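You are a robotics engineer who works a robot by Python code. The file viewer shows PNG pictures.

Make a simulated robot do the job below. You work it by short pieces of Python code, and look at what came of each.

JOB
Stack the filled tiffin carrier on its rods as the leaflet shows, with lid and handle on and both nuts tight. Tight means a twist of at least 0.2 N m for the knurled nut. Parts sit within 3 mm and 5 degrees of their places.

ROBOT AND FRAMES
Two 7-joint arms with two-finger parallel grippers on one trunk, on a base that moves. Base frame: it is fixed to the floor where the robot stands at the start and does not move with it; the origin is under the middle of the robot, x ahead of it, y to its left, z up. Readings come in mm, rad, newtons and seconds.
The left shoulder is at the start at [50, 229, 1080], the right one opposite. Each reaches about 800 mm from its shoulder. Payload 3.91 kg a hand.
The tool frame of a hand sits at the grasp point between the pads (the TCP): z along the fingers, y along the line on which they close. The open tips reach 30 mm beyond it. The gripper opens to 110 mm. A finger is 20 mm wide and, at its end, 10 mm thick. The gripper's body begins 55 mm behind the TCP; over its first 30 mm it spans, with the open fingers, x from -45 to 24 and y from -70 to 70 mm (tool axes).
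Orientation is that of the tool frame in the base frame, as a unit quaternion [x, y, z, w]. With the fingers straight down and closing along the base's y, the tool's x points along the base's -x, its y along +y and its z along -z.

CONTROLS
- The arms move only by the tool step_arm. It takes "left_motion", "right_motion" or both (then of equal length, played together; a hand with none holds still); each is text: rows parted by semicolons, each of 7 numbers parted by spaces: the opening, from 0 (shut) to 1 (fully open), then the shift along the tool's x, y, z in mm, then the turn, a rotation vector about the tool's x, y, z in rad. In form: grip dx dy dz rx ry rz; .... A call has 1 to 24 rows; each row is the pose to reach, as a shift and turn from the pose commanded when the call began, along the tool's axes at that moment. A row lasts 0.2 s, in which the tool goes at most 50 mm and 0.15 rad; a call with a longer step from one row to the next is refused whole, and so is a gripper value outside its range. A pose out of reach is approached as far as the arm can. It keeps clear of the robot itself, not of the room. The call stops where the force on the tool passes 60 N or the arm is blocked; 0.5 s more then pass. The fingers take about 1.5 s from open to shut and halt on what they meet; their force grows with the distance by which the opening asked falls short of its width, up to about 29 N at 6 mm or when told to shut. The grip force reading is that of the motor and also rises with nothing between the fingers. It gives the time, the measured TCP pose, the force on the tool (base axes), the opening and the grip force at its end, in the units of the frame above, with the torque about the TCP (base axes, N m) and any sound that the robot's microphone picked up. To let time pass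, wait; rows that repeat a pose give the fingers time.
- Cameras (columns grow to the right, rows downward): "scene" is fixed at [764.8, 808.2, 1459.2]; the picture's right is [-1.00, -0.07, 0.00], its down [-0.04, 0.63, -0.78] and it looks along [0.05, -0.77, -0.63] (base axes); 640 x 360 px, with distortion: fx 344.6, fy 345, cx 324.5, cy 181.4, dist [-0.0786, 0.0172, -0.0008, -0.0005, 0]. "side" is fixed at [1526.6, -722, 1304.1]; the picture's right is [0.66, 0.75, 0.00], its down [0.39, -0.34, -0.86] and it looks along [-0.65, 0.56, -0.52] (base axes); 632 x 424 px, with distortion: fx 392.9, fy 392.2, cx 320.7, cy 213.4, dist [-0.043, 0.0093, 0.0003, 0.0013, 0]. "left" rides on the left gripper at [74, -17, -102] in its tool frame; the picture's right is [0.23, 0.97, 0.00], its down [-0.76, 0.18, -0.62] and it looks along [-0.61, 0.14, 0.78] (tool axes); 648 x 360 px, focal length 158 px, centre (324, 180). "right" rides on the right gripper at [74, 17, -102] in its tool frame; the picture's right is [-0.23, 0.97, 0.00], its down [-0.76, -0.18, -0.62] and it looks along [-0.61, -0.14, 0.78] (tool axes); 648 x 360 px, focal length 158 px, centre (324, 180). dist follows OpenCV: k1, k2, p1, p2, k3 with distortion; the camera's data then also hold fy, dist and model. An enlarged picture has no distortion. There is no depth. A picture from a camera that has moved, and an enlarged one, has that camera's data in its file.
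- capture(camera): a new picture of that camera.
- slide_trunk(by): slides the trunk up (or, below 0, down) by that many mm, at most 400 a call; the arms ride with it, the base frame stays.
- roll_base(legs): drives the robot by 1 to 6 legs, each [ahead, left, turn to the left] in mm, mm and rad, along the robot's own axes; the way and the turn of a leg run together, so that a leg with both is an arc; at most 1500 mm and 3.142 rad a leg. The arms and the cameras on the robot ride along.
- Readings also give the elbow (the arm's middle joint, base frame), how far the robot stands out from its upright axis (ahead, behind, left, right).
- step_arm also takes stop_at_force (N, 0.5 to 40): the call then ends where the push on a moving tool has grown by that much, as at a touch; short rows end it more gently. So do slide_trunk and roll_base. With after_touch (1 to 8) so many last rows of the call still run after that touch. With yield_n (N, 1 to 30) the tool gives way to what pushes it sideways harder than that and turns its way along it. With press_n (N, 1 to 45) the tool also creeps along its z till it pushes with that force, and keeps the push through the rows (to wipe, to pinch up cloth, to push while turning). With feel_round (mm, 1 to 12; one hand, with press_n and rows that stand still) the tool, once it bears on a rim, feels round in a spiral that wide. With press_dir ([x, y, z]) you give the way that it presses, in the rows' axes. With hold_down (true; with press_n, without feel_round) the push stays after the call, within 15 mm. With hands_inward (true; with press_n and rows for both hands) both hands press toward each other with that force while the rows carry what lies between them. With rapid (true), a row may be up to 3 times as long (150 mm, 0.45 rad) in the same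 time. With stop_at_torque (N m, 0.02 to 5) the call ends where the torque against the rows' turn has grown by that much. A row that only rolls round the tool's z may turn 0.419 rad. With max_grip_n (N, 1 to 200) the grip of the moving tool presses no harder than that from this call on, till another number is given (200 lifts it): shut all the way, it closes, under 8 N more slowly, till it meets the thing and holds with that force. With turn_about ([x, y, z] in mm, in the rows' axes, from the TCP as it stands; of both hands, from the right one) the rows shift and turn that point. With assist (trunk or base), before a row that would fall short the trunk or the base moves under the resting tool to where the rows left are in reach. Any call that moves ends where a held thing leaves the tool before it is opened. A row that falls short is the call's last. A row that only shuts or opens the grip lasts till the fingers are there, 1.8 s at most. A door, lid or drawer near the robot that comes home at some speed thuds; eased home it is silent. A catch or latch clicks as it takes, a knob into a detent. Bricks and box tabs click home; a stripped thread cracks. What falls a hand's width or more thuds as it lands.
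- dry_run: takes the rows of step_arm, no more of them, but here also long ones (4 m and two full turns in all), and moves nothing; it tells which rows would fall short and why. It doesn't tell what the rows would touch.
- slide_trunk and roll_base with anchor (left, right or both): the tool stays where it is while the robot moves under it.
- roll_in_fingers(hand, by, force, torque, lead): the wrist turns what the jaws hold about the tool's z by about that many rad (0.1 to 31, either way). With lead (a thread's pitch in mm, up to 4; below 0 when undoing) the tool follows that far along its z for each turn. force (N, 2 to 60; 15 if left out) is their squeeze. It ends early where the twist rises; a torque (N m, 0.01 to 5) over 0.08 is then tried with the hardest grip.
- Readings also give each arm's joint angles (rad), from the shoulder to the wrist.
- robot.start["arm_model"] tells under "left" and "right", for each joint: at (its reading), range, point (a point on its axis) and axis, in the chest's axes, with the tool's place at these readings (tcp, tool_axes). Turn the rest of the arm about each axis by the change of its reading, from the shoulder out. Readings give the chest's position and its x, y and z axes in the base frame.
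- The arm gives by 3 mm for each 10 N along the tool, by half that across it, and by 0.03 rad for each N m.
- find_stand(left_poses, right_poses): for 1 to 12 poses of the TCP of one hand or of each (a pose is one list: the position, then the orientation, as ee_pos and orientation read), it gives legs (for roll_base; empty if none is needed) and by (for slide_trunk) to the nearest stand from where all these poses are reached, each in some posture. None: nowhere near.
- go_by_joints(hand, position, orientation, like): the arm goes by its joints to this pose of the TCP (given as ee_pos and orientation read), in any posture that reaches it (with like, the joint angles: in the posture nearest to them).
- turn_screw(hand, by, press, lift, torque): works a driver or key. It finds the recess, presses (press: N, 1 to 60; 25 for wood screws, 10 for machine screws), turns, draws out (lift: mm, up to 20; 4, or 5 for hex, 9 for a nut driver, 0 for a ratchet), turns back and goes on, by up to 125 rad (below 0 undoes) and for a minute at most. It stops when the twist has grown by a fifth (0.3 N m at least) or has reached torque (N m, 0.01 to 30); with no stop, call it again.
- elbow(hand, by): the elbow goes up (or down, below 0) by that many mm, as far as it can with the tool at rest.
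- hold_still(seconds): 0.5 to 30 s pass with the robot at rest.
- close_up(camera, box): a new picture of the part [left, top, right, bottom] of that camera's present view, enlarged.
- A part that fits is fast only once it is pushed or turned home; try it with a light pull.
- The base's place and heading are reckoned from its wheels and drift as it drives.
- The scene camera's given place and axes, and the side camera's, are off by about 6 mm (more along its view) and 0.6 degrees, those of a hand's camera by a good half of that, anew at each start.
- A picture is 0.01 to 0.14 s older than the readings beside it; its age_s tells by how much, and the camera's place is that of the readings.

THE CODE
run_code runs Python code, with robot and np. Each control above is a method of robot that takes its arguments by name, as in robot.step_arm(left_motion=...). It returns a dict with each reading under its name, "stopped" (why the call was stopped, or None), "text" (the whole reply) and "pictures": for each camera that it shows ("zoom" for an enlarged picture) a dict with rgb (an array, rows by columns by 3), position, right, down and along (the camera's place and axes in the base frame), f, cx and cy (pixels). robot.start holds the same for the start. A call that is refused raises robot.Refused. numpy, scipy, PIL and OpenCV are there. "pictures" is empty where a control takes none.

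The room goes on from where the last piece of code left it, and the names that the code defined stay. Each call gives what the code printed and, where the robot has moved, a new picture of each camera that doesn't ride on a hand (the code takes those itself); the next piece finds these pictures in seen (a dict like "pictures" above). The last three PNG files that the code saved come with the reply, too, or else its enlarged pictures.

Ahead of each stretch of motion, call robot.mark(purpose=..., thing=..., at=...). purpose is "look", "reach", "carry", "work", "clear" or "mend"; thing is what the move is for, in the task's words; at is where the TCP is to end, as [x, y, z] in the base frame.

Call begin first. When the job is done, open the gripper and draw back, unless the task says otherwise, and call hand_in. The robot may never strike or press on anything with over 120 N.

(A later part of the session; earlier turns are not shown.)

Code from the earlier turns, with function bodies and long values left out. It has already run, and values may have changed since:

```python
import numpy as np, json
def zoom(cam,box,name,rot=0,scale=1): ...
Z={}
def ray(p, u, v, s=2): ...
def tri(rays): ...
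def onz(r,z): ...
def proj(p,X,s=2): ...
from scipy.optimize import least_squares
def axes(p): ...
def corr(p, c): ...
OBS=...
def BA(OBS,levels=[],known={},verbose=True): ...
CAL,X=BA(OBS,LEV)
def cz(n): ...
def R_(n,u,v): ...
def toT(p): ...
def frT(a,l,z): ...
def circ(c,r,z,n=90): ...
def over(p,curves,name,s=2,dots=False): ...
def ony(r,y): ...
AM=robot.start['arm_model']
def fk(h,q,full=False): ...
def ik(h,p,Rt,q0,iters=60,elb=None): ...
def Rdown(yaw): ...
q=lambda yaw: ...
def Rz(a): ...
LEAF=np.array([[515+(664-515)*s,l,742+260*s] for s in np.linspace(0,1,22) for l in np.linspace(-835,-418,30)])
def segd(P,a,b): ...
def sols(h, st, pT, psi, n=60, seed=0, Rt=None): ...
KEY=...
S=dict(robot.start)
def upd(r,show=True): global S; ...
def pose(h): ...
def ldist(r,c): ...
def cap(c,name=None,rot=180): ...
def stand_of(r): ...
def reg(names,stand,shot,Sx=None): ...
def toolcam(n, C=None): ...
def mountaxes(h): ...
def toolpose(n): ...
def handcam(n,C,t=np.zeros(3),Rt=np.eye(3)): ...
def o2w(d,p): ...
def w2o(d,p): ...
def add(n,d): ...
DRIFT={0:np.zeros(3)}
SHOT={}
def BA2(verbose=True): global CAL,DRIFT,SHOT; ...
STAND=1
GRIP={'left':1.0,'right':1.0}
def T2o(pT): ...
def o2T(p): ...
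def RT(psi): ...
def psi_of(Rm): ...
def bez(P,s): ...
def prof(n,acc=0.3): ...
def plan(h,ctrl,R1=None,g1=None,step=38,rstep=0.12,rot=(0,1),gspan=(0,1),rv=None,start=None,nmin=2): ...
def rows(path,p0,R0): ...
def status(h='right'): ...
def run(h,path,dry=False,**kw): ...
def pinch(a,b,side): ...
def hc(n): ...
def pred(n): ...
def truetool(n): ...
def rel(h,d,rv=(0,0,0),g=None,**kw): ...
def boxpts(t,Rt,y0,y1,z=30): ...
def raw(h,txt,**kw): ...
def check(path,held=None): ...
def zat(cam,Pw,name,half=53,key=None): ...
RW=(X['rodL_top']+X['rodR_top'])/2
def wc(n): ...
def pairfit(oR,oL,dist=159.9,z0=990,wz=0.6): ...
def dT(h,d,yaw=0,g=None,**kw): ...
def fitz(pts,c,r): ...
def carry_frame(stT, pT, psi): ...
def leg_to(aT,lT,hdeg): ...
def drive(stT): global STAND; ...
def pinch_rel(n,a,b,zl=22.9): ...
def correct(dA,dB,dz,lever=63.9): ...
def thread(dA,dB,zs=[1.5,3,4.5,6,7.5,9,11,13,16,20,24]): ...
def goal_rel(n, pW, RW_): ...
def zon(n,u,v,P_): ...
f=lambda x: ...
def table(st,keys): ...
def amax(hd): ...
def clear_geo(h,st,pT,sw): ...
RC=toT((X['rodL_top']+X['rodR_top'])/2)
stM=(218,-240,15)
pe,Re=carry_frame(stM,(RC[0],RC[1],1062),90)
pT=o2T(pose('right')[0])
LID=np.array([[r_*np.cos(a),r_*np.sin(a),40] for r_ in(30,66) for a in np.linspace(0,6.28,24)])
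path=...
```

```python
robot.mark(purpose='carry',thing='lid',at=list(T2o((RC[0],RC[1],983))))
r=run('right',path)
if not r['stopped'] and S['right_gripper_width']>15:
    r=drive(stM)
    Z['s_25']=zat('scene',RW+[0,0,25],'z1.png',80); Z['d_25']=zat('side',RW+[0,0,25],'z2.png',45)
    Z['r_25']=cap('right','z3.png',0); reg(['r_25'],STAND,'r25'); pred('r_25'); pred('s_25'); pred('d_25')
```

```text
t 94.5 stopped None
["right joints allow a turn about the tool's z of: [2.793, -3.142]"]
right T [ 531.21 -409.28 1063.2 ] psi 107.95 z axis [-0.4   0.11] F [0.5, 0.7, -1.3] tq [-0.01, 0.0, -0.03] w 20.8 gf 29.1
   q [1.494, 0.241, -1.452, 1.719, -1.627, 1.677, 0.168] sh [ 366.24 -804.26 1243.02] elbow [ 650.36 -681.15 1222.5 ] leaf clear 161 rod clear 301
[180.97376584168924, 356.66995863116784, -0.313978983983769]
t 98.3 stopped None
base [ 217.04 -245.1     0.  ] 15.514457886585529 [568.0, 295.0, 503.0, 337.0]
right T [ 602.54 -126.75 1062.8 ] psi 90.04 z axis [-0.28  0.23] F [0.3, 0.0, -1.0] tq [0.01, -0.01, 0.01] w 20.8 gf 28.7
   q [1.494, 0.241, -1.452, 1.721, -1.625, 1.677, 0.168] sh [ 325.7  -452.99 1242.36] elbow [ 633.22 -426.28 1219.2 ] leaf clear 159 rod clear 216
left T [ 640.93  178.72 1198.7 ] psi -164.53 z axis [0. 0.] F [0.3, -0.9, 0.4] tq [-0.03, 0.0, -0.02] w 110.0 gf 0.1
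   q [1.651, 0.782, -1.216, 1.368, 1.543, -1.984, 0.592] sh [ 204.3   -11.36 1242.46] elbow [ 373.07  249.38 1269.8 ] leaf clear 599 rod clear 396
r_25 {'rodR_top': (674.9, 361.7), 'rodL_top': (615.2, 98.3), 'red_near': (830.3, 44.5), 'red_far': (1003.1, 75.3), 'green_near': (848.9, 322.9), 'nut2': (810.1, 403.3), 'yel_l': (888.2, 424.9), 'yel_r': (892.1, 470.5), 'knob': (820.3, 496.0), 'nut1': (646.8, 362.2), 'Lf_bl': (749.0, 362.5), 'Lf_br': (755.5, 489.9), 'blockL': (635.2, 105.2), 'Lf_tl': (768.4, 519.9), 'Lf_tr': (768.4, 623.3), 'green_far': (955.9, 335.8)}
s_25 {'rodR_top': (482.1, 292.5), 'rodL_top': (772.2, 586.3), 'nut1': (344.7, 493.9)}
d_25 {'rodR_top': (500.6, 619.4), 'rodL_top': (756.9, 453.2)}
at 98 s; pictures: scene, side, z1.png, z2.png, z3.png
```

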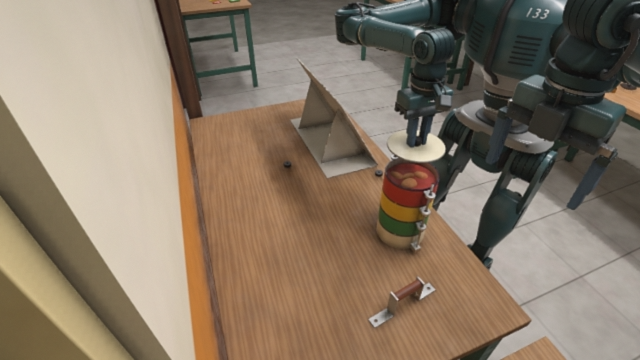

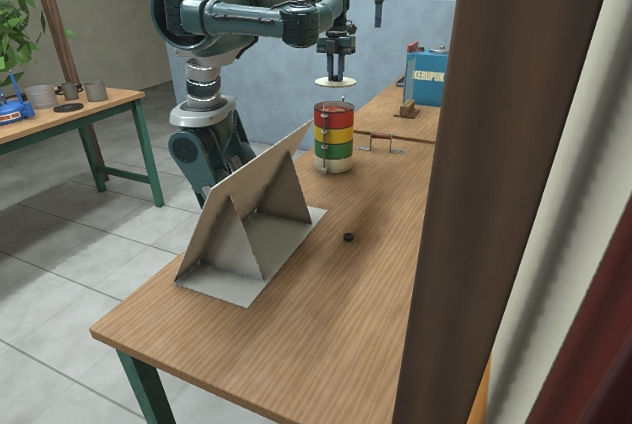

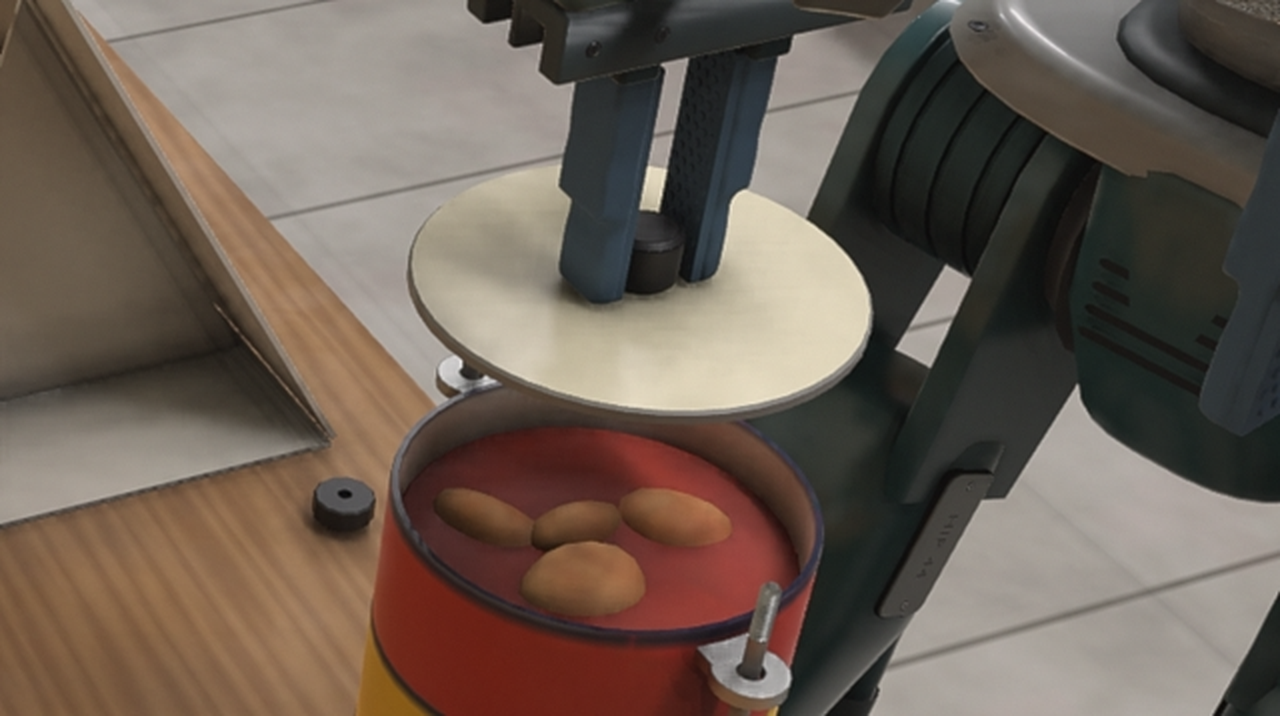

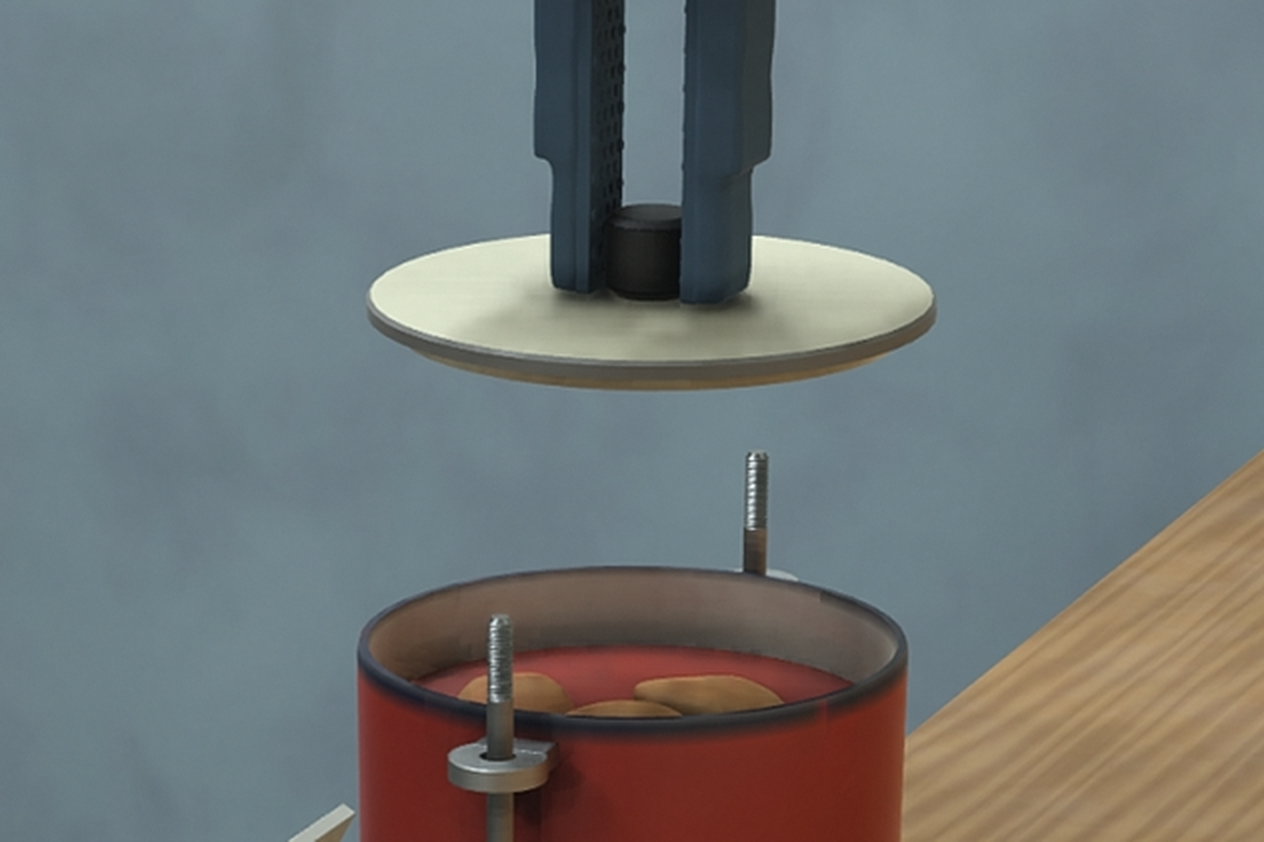

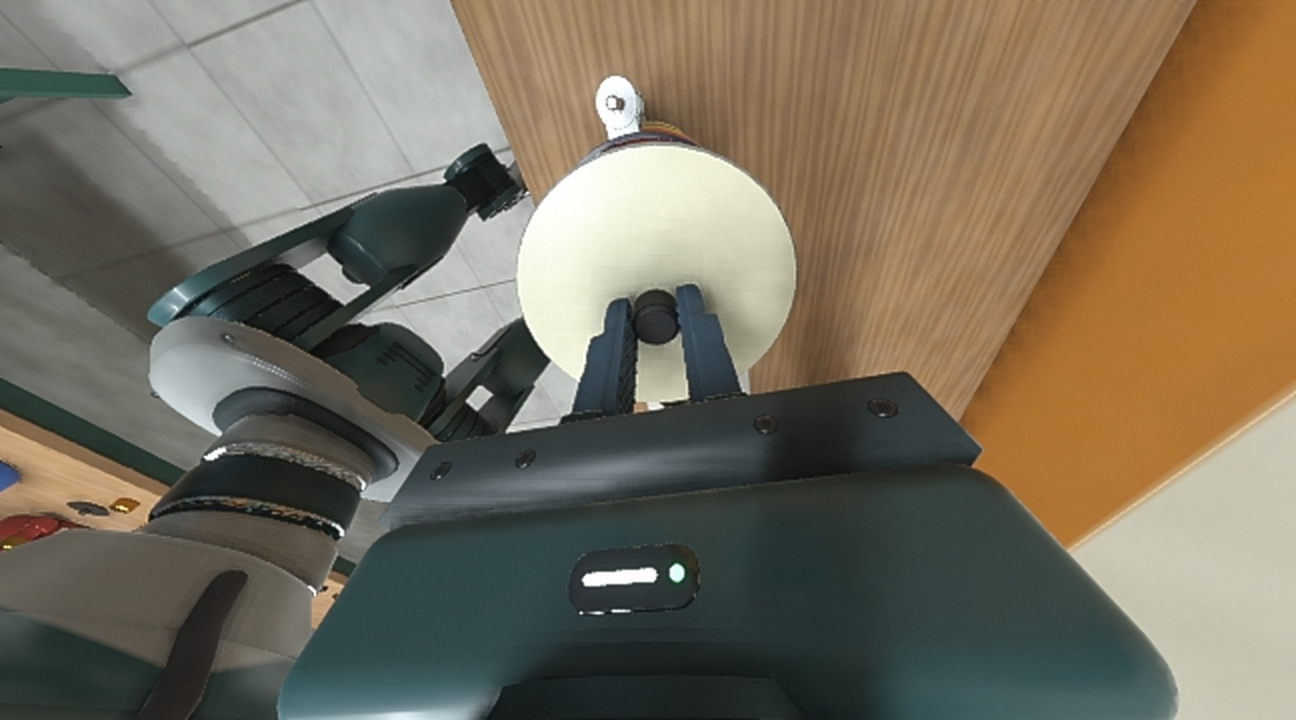

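```python
from scipy.ndimage import map_coordinates, gaussian_filter
def edgefit(views,c0,r,fitr=False,srch=7,iters=4,tilt=False,sign=0):
    # views: list of (name, angle list in world deg); returns centre
    x=np.r_[c0,r,0,0].astype(float)
    def pts3(x,a): 
        dx,dy=x[3]*np.cos(a),x[3]*np.sin(a); return np.c_[x[0]+dx,x[1]+dy,x[2]+x[4]*dx+x[5]*dy]
    for it in range(iters):
        obs=[]
        for n,angs in views:
            c=wc(n); im=gaussian_filter(Z[n]['rgb'].astype(float),(0.6,0.6,0)); a=np.radians(angs)
            P2=np.array([proj(c,q_,1) for q_ in pts3(x,a)]); T2=np.array([proj(c,q_,1) for q_ in pts3(x,a+0.01)])-P2
            N=np.c_[T2[:,1],-T2[:,0]]; N/=np.linalg.norm(N,axis=1)[:,None]
            N*=np.sign(((P2-proj(c,x[:3],1))*N).sum(1))[:,None]
            ss=np.arange(-srch,srch+.01,0.25) if it<2 else np.arange(-2,2.01,0.1)
            for ai,p2,nn in zip(a,P2,N):
                q_=p2+ss[:,None]*nn-0.5
                pr=np.array([map_coordinates(im[...,k],[q_[:,1],q_[:,0]],order=1,mode='nearest') for k in range(3)])
                g=np.gradient(pr,ss,axis=1); g=np.linalg.norm(g,axis=0) if sign==0 else sign*g.sum(0)
                g=gaussian_filter(g,0.4/(ss[1]-ss[0])); i=np.argmax(g)
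                if g[i]>4 and 0<i<len(ss)-1: obs.append((c,ai,p2+ss[i]*nn,nn))
        free=[0,1,2]+([3] if fitr else [])+([4,5] if tilt else [])
        def f(y):
            xx=x.copy(); xx[free]=y
            return [(proj(c,pts3(xx,np.array([ai]))[0],1)-e)@nn for c,ai,e,nn in obs]
        s=least_squares(f,x[free],loss='cauchy',f_scale=0.4); x[free]=s.x
    print('fit',toT(x[:3]),'r %.2f'%x[3],'tilt',np.degrees(toT(np.r_[x[4:],0])[:2]),'n',len(obs),'med res %.2f'%np.median(np.abs(s.fun)))
    return x
A=np.arange(0,360,4.)
xl=edgefit([('s_25',A),('d_25',A)],frT(604,-127,1028),65.3,fitr=True,tilt=True,sign=-1,srch=9)
over(cz('s_25'),[circ(xl,xl[3],xl[2]),circ(RW,65.5,948)],'z1.png',dots=True); over(cz('d_25'),[circ(xl,xl[3],xl[2]),circ(RW,65.5,948)],'z2.png',dots=True)
Z['l_25']=cap('left','z3.png',0); reg(['l_25'],STAND,'l25'); pred('l_25')
```

```text
fit [ 605.47 -123.92 1030.24] r 64.89 tilt [-0.4   0.17] n 155 med res 0.20
l_25 {'red_near': (465.7, 185.8), 'red_far': (416.5, 258.4), 'h_near': (576.8, 121.0), 'h_far': (559.6, 232.2), 'green_near': (214.0, 107.4), 'blockL': (496.5, 39.1), 'tab_nl': (746.2, 42.7), 'green_far': (194.0, 199.4)}
at 98 s; pictures: z1.png, z2.png, z3.png
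```

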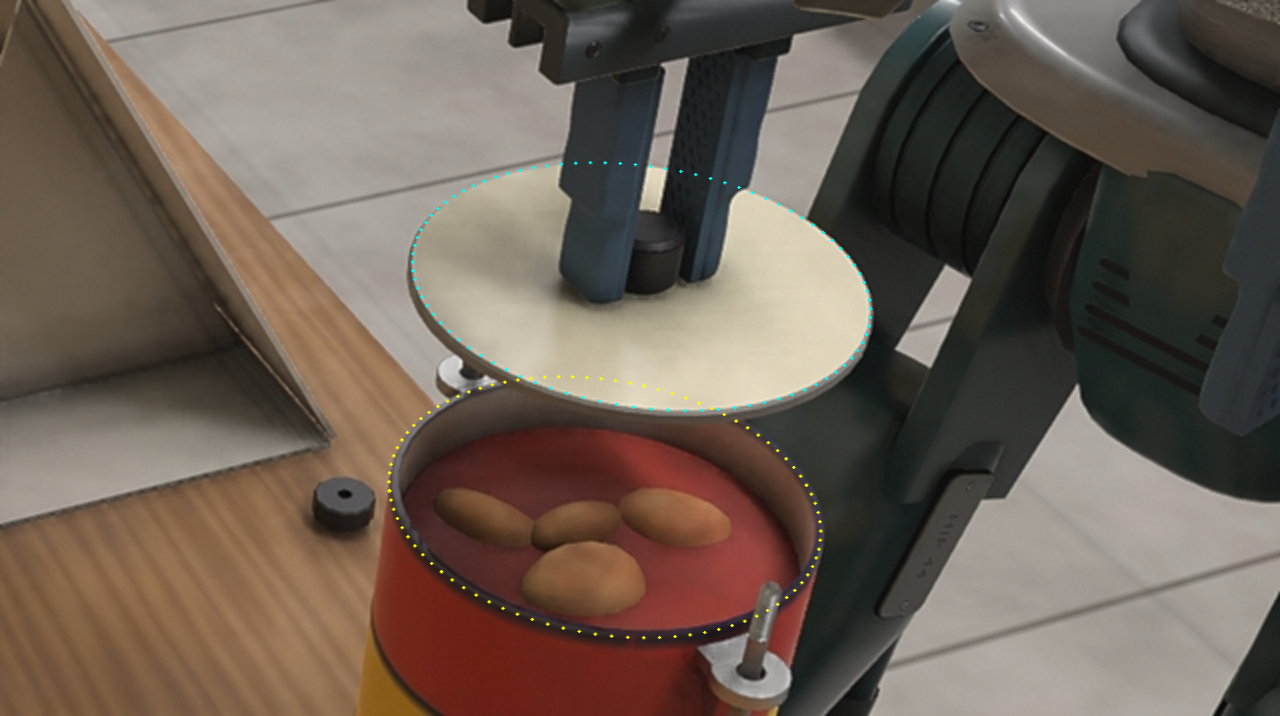

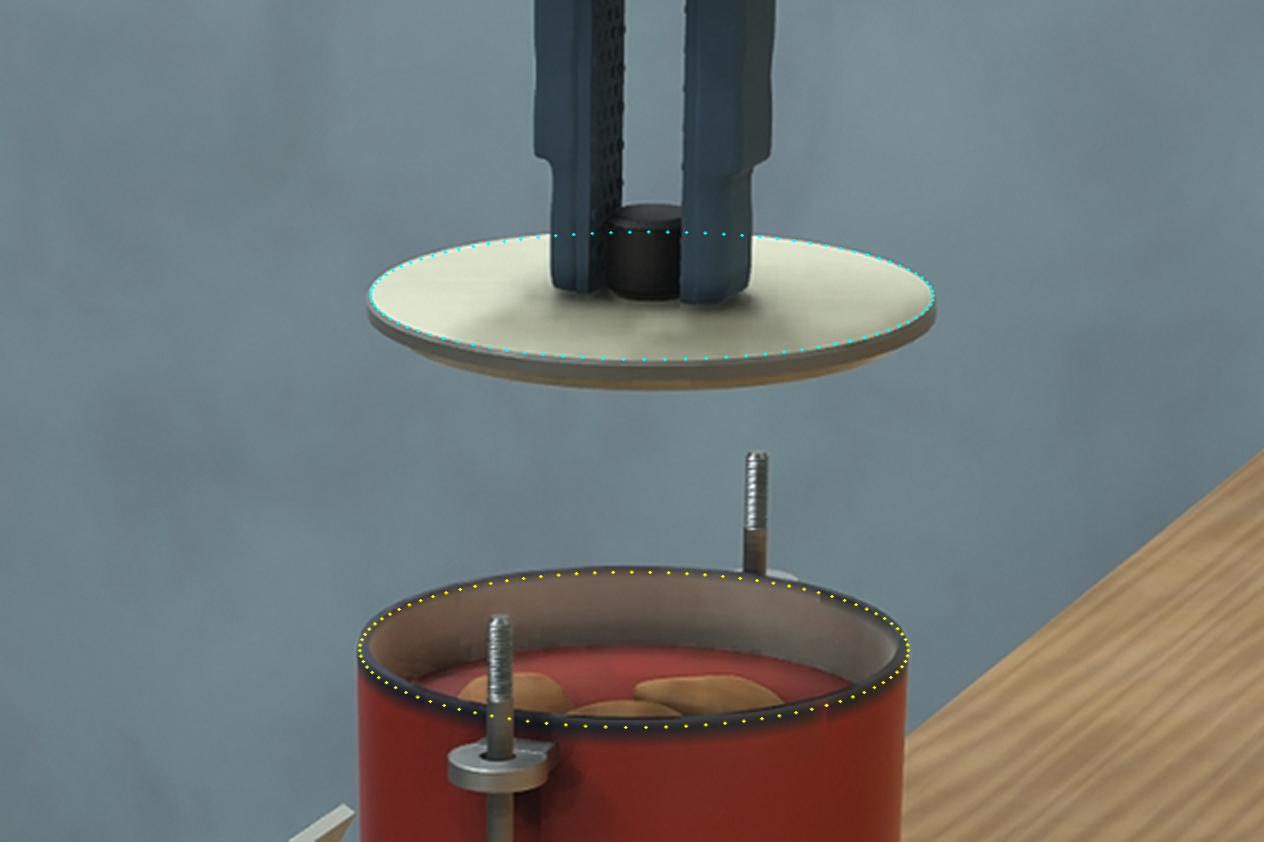

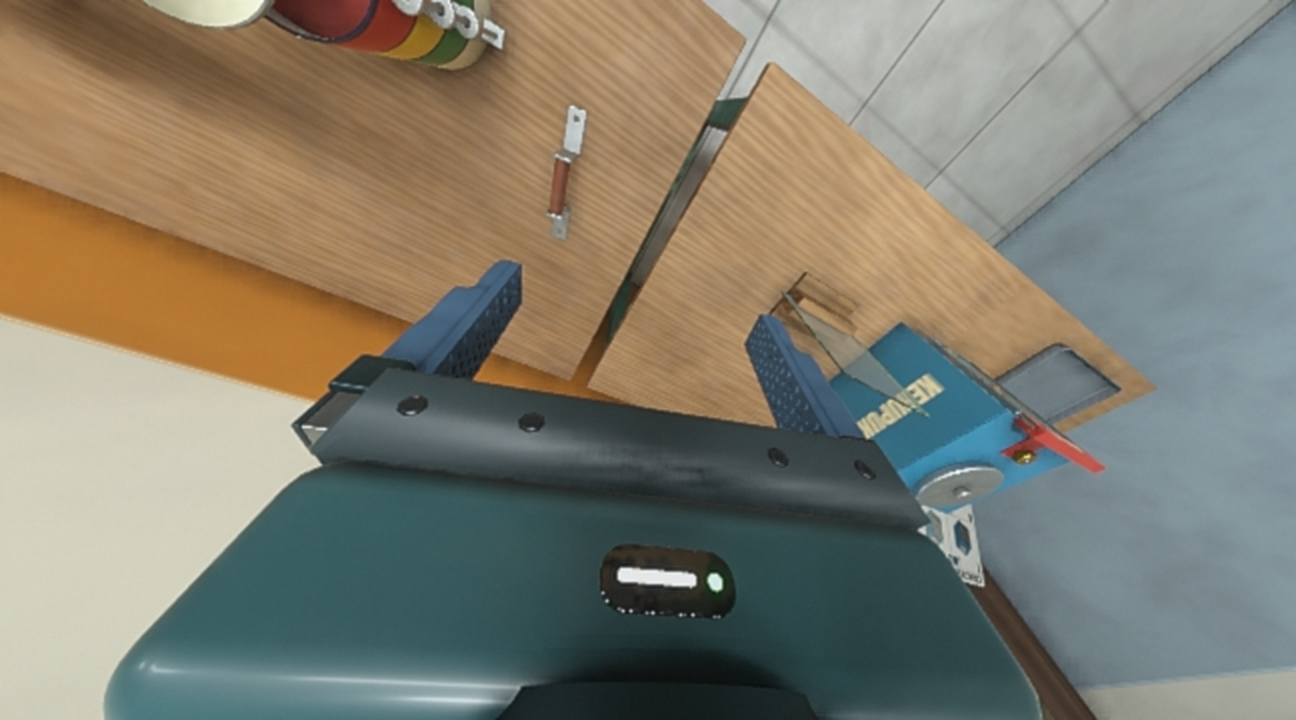

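```python
Z['l_25a']=zoom('left',[230,5,390,130],'z3.png',scale=2); reg(['l_25a'],STAND,'l25'); pred('l_25a')
add('r_25',{'rodL_top':(612,103)}); add('l_25',{'h_near':(576,119),'h_far':(559,232),'tab_nl':(744,40)})
BA2(False); print(DRIFT[STAND],SHOT['r25'],SHOT['l25']); print(toT(truetool('r_25')[0]))
p0,R0=pose('right'); o=Rz(-DRIFT[STAND][2])@frT(601.9-605.47,-124.2+123.92,0)
Rl=RT(psi_of(R0))
r=run('right',plan('right',[p0+o+[0,0,-25],p0+o+[0,0,-66]],Rl,step=16))
Z['s_26']=zat('scene',RW+[0,0,-10],'z1.png',53); Z['d_26']=zat('side',RW+[0,0,-10],'z2.png',40)
xl=edgefit([('s_26',A),('d_26',A)],frT(602,-124,964),64.9,fitr=True,tilt=True,sign=-1,srch=7)
```

```text
l_25a {'red_near': (203.8, 506.3), 'red_far': (62.2, 715.6), 'h_near': (523.7, 319.9), 'h_far': (474.2, 640.1), 'blockL': (292.2, 84.2), 'tab_nl': (1011.2, 94.4)}
[-8.45  4.85  0.02] [ 0.23 -0.05 -0.02 -0.   -0.   -0.  ] [-0.24  0.05  0.02  0.    0.   -0.  ]
[ 605.46 -124.48 1062.49]
t 99.9 stopped None
["right joints allow a turn about the tool's z of: [2.967, -3.142]"]
right T [ 601.14 -125.44  997.3 ] psi 89.99 z axis [0.26 0.02] F [0.1, 0.8, -0.4] tq [-0.01, 0.0, 0.0] w 20.8 gf 28.9
   q [1.393, 0.243, -1.546, 1.719, -1.749, 1.58, 0.171] sh [ 326.55 -449.93 1241.89] elbow [ 629.01 -425.45 1187.9 ] leaf clear 129 rod clear 161
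fit [ 601.82 -124.01  964.  ] r 64.86 tilt [ 0.06 -0.06] n 157 med res 0.19
at 100 s; pictures: scene, side, z3.png, z1.png, z2.png
```

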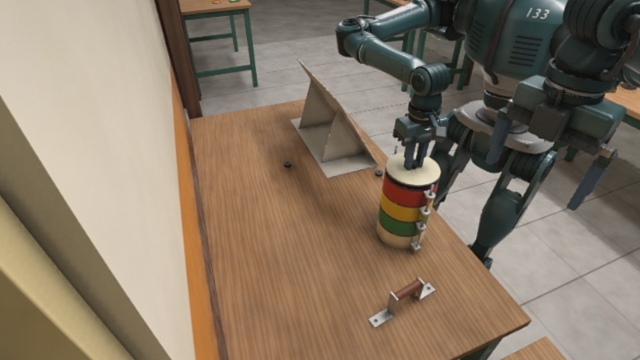

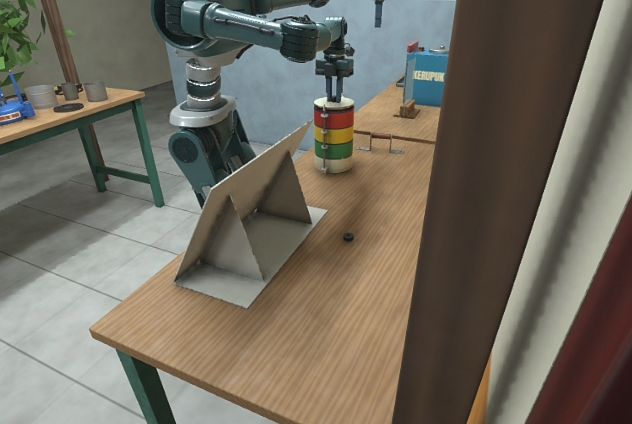

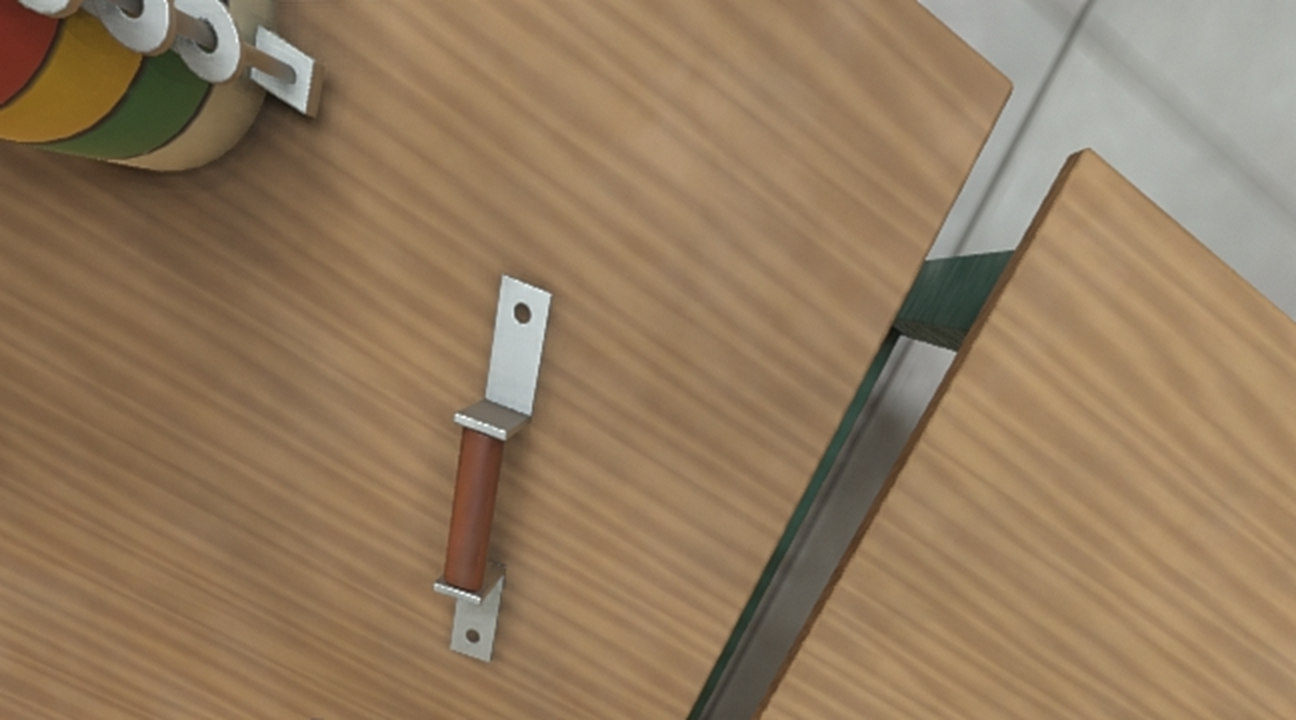

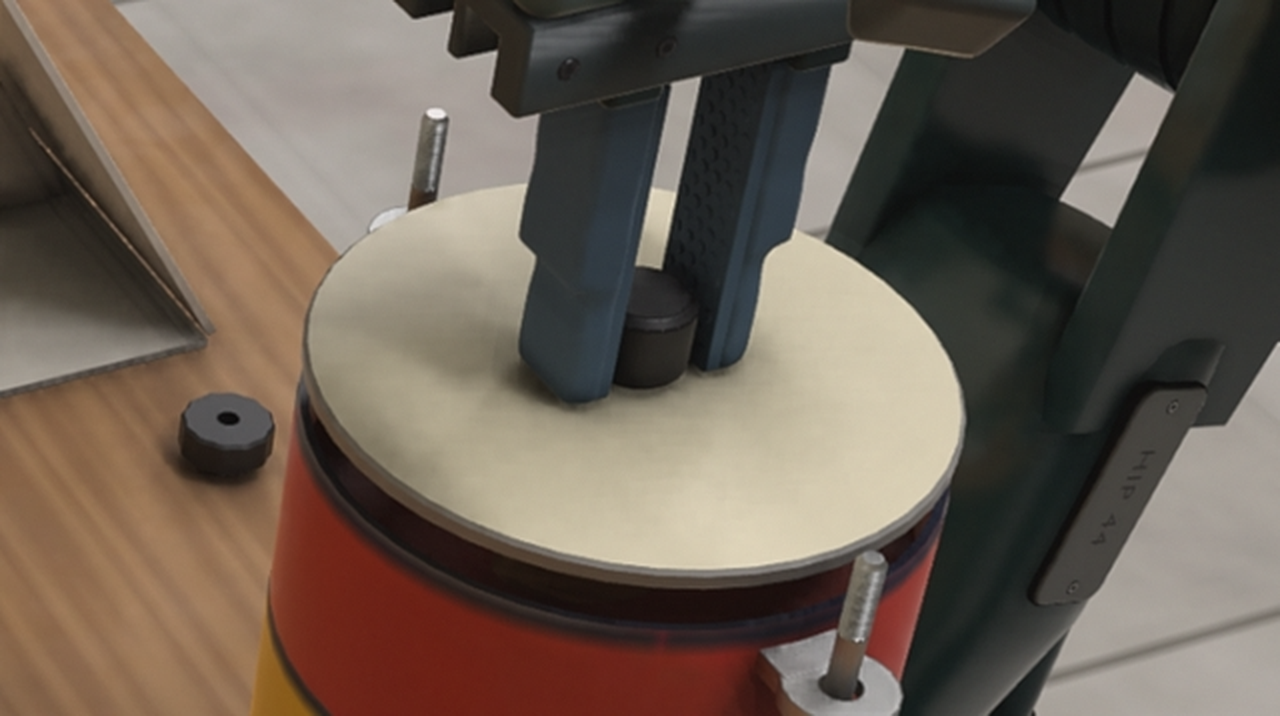

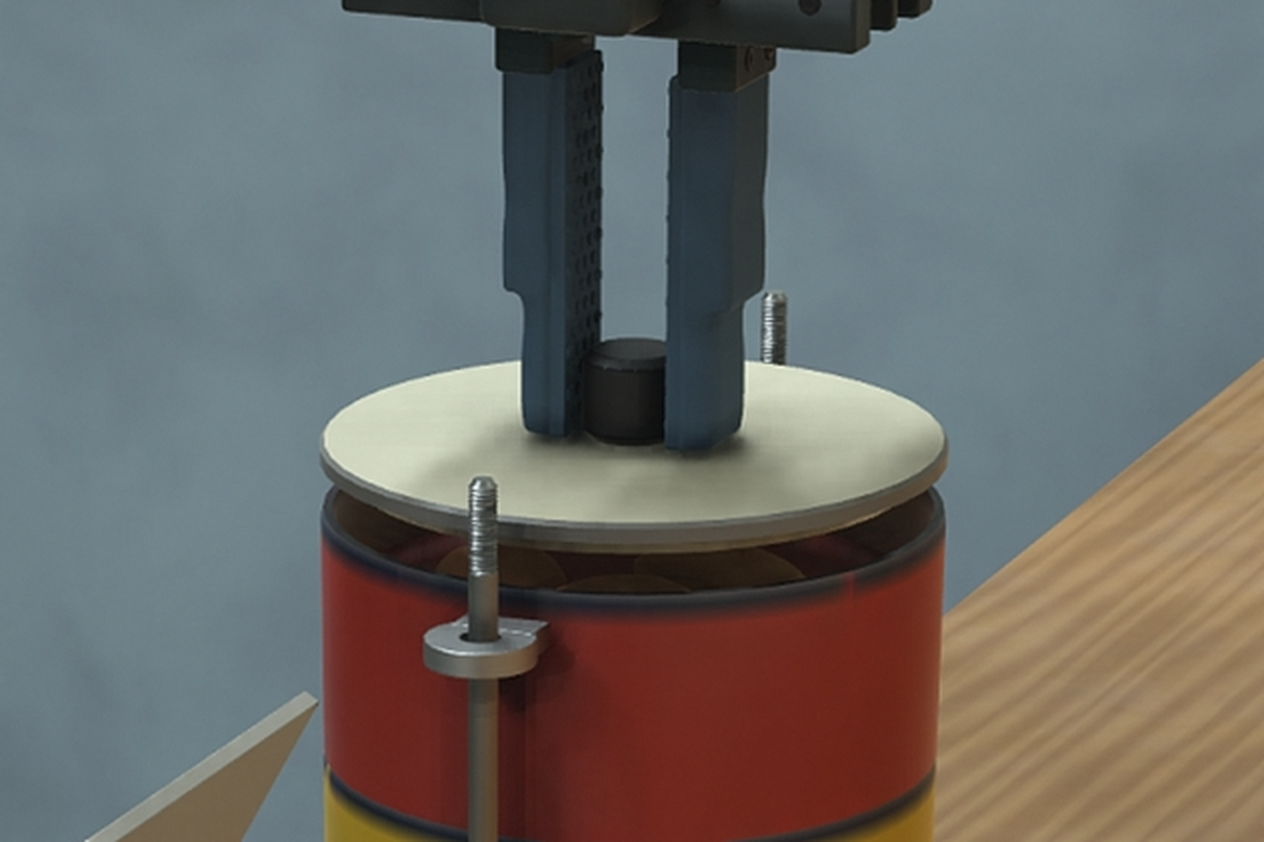

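```python
p0,R0=pose('right')
r=run('right',[(p0+np.array([0,0,-z]),R0,0) for z in [2.5,5,7,8.5,10,11.5,13,14.5,16,17.5]],stop_at_force=8)
Z['s_27']=zat('scene',RW+[0,0,-20],'z1.png',53); Z['d_27']=zat('side',RW+[0,0,-20],'z2.png',40)
xl=edgefit([('s_27',A),('d_27',A)],frT(602,-124,953),64.9,fitr=True,tilt=True,sign=-1,srch=7)
```

```text
t 102.3 stopped stopped in row 10 (right hand): the force on the tool changed by as much as was asked; the commanded pose now lies on the row's line, as far along as the tool got
["right joints allow a turn about the tool's z of: [2.967, -3.142]", "stopped in row 10 (right hand): the force on the tool changed by as much as was asked; the commanded pose now lies on the row's line, as far along as the tool got"]
right T [ 600.38 -124.45  985.9 ] psi 89.89 z axis [0. 0.] F [0.5, 0.0, 0.0] tq [0.05, 0.05, -0.02] w 20.8 gf 28.7
   q [1.375, 0.241, -1.56, 1.71, -1.765, 1.562, 0.166] sh [ 326.51 -450.02 1241.8 ] elbow [ 629.21 -425.   1181.2 ] leaf clear 123 rod clear 150
fit [ 601.9  -123.77  953.37] r 64.88 tilt [-0.07  0.02] n 154 med res 0.11
at 102 s; pictures: scene, side, z1.png, z2.png
```

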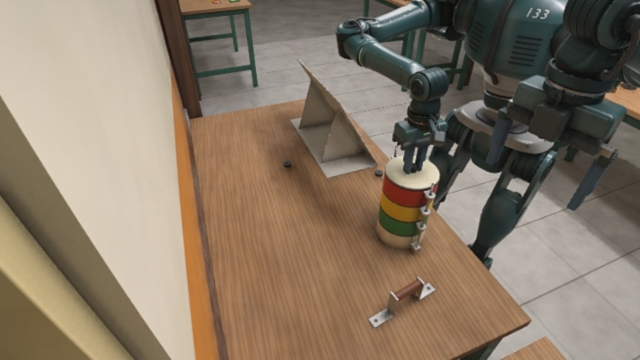

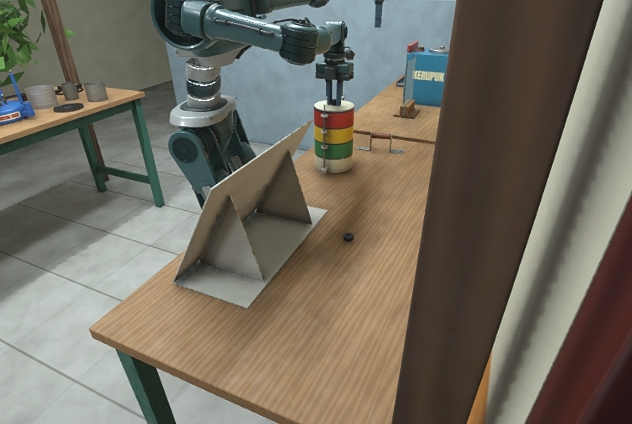

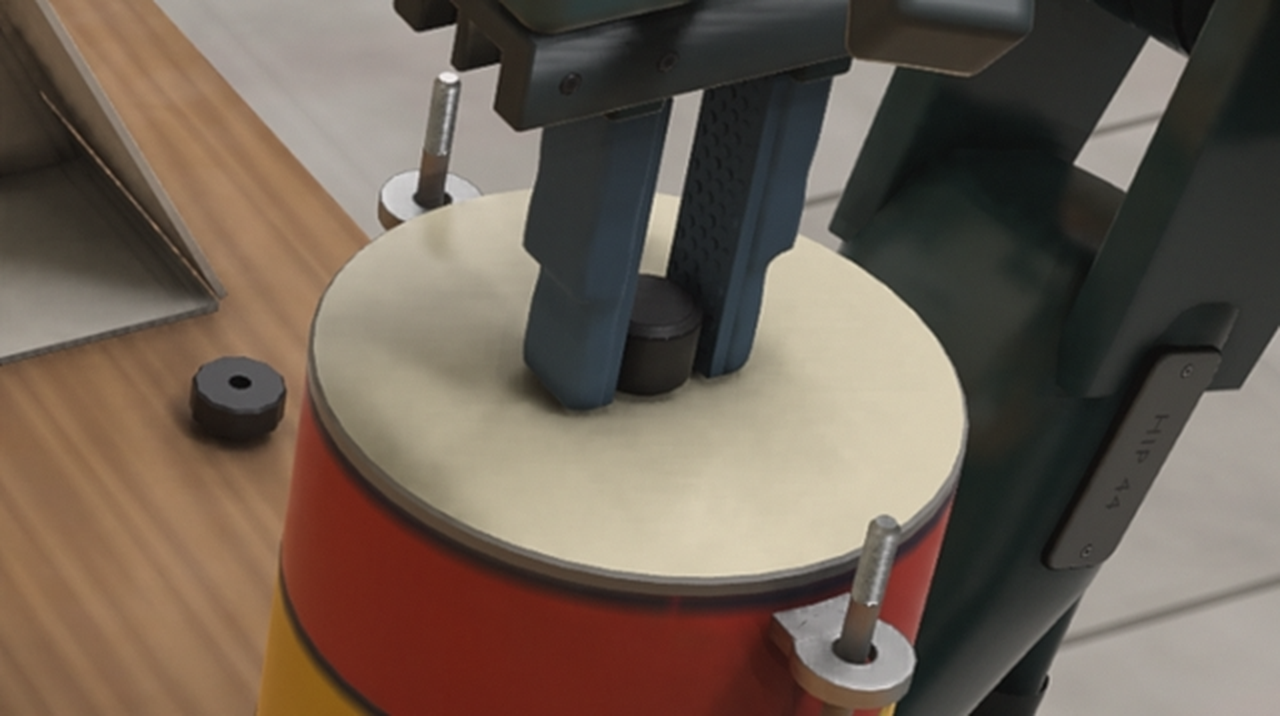

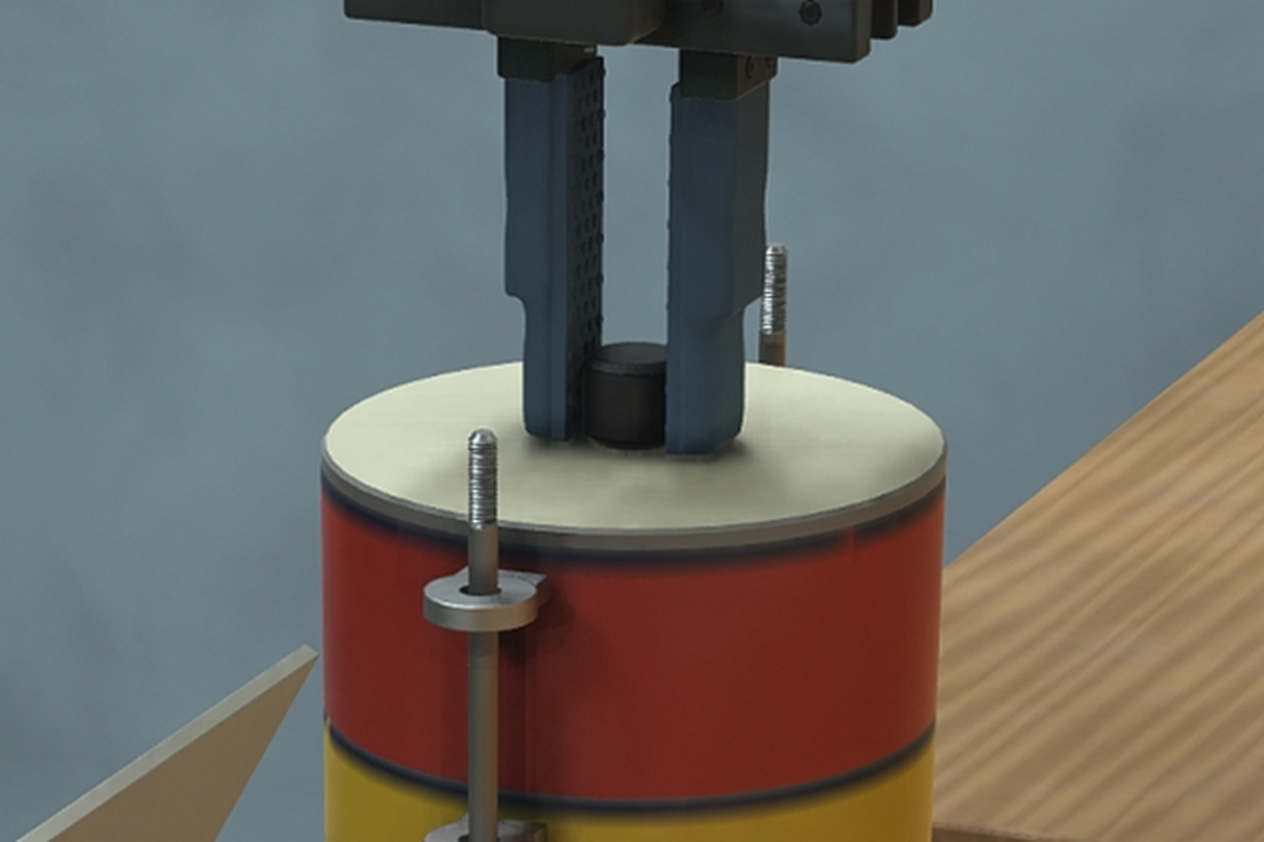

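```python
add('l_25a',{'h_near':(522,313),'h_far':(473,636),'blockL':(290,76),'tab_nl':(1012,87)})
for k in('h_near','h_far','tab_nl'): OBS[k]=[o for o in OBS[k] if o[0]!='l_25']
BA2(False); print(DRIFT[STAND],CAL['left'])
HAND=np.array([[x,y,z] for x in(-26,26) for y in np.linspace(-70,70,15) for z in(-55,-72,-90,-110)]+[[x,y,z] for x in(-46,-35) for y in(-20,0,20) for z in(-60,-85,-110)]+[[x,y,z] for x in(58,75,95) for y in(0,17,35) for z in(-88,-120)]+[[x,y,z] for x in(-10,10) for y in(-35,-20,20,35) for z in(31,0,-30)]+[[44*np.cos(a),44*np.sin(a),z] for a in np.linspace(0,6.28,12) for z in(-110,-140,-190)])
def replan(h,n,**kw):
    return plan(h,nmin=n,**kw)
def run2(pl,pr,dry=False,**kw):
    assert len(pl)==len(pr)<=24
    a=dict(left_motion=rows(pl,*pose('left')),right_motion=rows(pr,*pose('right')))
    if dry: print(len(pl),robot.dry_run(**a)['text']); return
    r=upd(robot.step_arm(**a,**kw)); GRIP['left']=float(pl[-1][2]); GRIP['right']=float(pr[-1][2]); status('left'); status('right'); return r
robot.mark(purpose='clear',thing='lid',at=list(T2o((602,-124,1050))))
r=raw('right','0.36 0 0 0 0 0 0')
HC=toT((X['h_near']+X['h_far'])/2); dH=toT(X['h_near']-X['h_far']); psiH=np.degrees(np.arctan2(dH[1],dH[0])); N1=toT(X['nut1']); print(HC,psiH,N1)
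pT=o2T(pose('right')[0])
kr=dict(ctrl=[T2o((pT[0],pT[1],1070)),T2o((590,-180,1110)),T2o((540,-330,1090)),T2o((537,-345,990)),T2o((537,-352,880))],R1=RT(86),g1=0.41,step=44)
kl=dict(ctrl=[T2o((HC[0]-10,HC[1]+25,1080)),T2o((HC[0],HC[1],990)),T2o((HC[0],HC[1],900))],R1=RT(psiH),g1=0.36,step=44)
n=max(len(plan('right',**kr)),len(plan('left',**kl)))
pr=plan('right',nmin=n,**kr); pl=plan('left',nmin=n,**kl)
check(pr); check(pl); run2(pl,pr,dry=True)
```

```text
[-7.76  4.93  0.02] [ 2.66  1.73  2.36  0.   -0.    0.01]
t 103.0 stopped None
["right joints allow a turn about the tool's z of: [2.967, -3.142]"]
right T [ 601.01 -124.75  985.8 ] psi 90.04 z axis [0. 0.] F [-0.5, -0.6, -0.1] tq [0.01, -0.01, -0.01] w 40.1 gf 0.1
   q [1.375, 0.241, -1.56, 1.71, -1.765, 1.562, 0.166] sh [ 328.03 -450.94 1241.9 ] elbow [ 630.67 -425.13 1181.2 ] leaf clear 122 rod clear 150
[712.26  78.6  741.23] -170.3541896138302 [ 536.87 -371.96  752.5 ]
[[ 601 -125  996  258   72]
 [ 600 -130 1023  261   68]
 [ 594 -151 1054  254   65]
 [ 584 -189 1072  228   66]
 [ 571 -231 1072  191   68]
 [ 560 -271 1058  156   78]
 [ 550 -304 1031  125   96]
 [ 542 -328  995   95  114]
 [ 539 -342  954   72   84]
 [ 537 -349  916   55   64]
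 [ 537 -351  890   45   60]
 [ 537 -352  880   42   60]]
[[ 646  177 1192  578  266]
 [ 654  166 1175  561  248]
 [ 665  152 1150  537  224]
 [ 676  136 1121  512  198]
 [ 686  121 1091  489  175]
 [ 695  108 1060  469  157]
 [ 702   97 1027  451  145]
 [ 707   89  994  438  133]
 [ 710   83  960  430  116]
 [ 712   79  929  427  109]
 [ 712   79  908  427  108]
 [ 712   79  900  427  108]]
12 every row is in reach
at 103 s; pictures: scene, side
```

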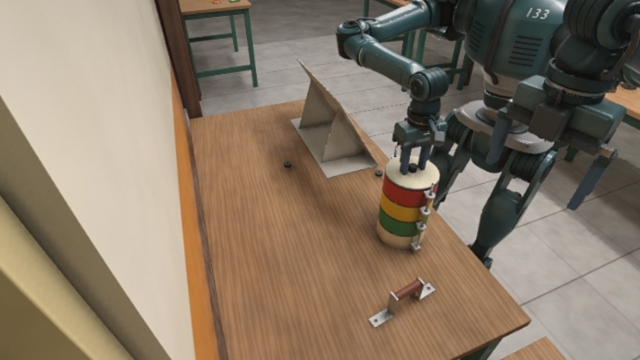

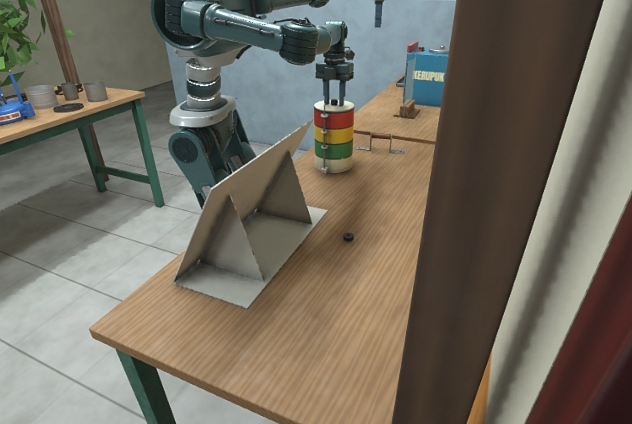

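```python
robot.mark(purpose='reach',thing='handle',at=list(T2o((HC[0],HC[1],810))))
r=run2(pl,pr)
Z['l_28']=zoom('left',[200,0,450,190],'z1.png',scale=2); reg(['l_28'],STAND,'l28'); pred('l_28')
Z['r_28']=cap('right','z2.png',0); reg(['r_28'],STAND,'r28'); pred('r_28')
Z['r_28a']=zoom('right',[270,100,380,160],'z3.png',scale=2); reg(['r_28a'],STAND,'r28'); pred('r_28a')
```

```text
t 106.1 stopped None
left T [713.2   78.68 899.4 ] psi -170.43 z axis [-0.36 -0.06] F [0.2, -0.2, 0.3] tq [0.0, 0.01, 0.0] w 39.1 gf 0.1
   q [1.29, 0.461, -1.59, 1.127, 1.407, -1.337, 0.588] sh [ 206.53   -9.28 1242.4 ] elbow [ 440.73  179.78 1158.8 ] leaf clear 455 rod clear 147
right T [ 538.01 -351.72  880.4 ] psi 86.00 z axis [-0.06  0.1 ] F [0.0, -0.1, 0.4] tq [0.03, 0.01, -0.01] w 43.9 gf 0.0
   q [1.056, 0.972, -1.717, 2.286, -2.178, 1.349, 0.173] sh [ 327.94 -450.9  1242.4 ] elbow [ 549.62 -641.96 1147.5 ] leaf clear 97 rod clear 136
l_28 {'red_near': (266.2, 500.5), 'h_near': (689.8, 189.3), 'h_far': (604.3, 596.3)}
r_28 {'nut2': (1003.5, 348.9), 'yel_l': (1195.7, 382.7), 'yel_r': (1139.3, 476.1), 'knob': (962.7, 519.7), 'nut1': (661.1, 269.5), 'Lf_bl': (886.6, 259.6), 'Lf_br': (847.2, 512.1)}
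r_28a {'nut1': (713.2, 415.8)}
at 106 s; pictures: scene, side, z1.png, z2.png, z3.png
```

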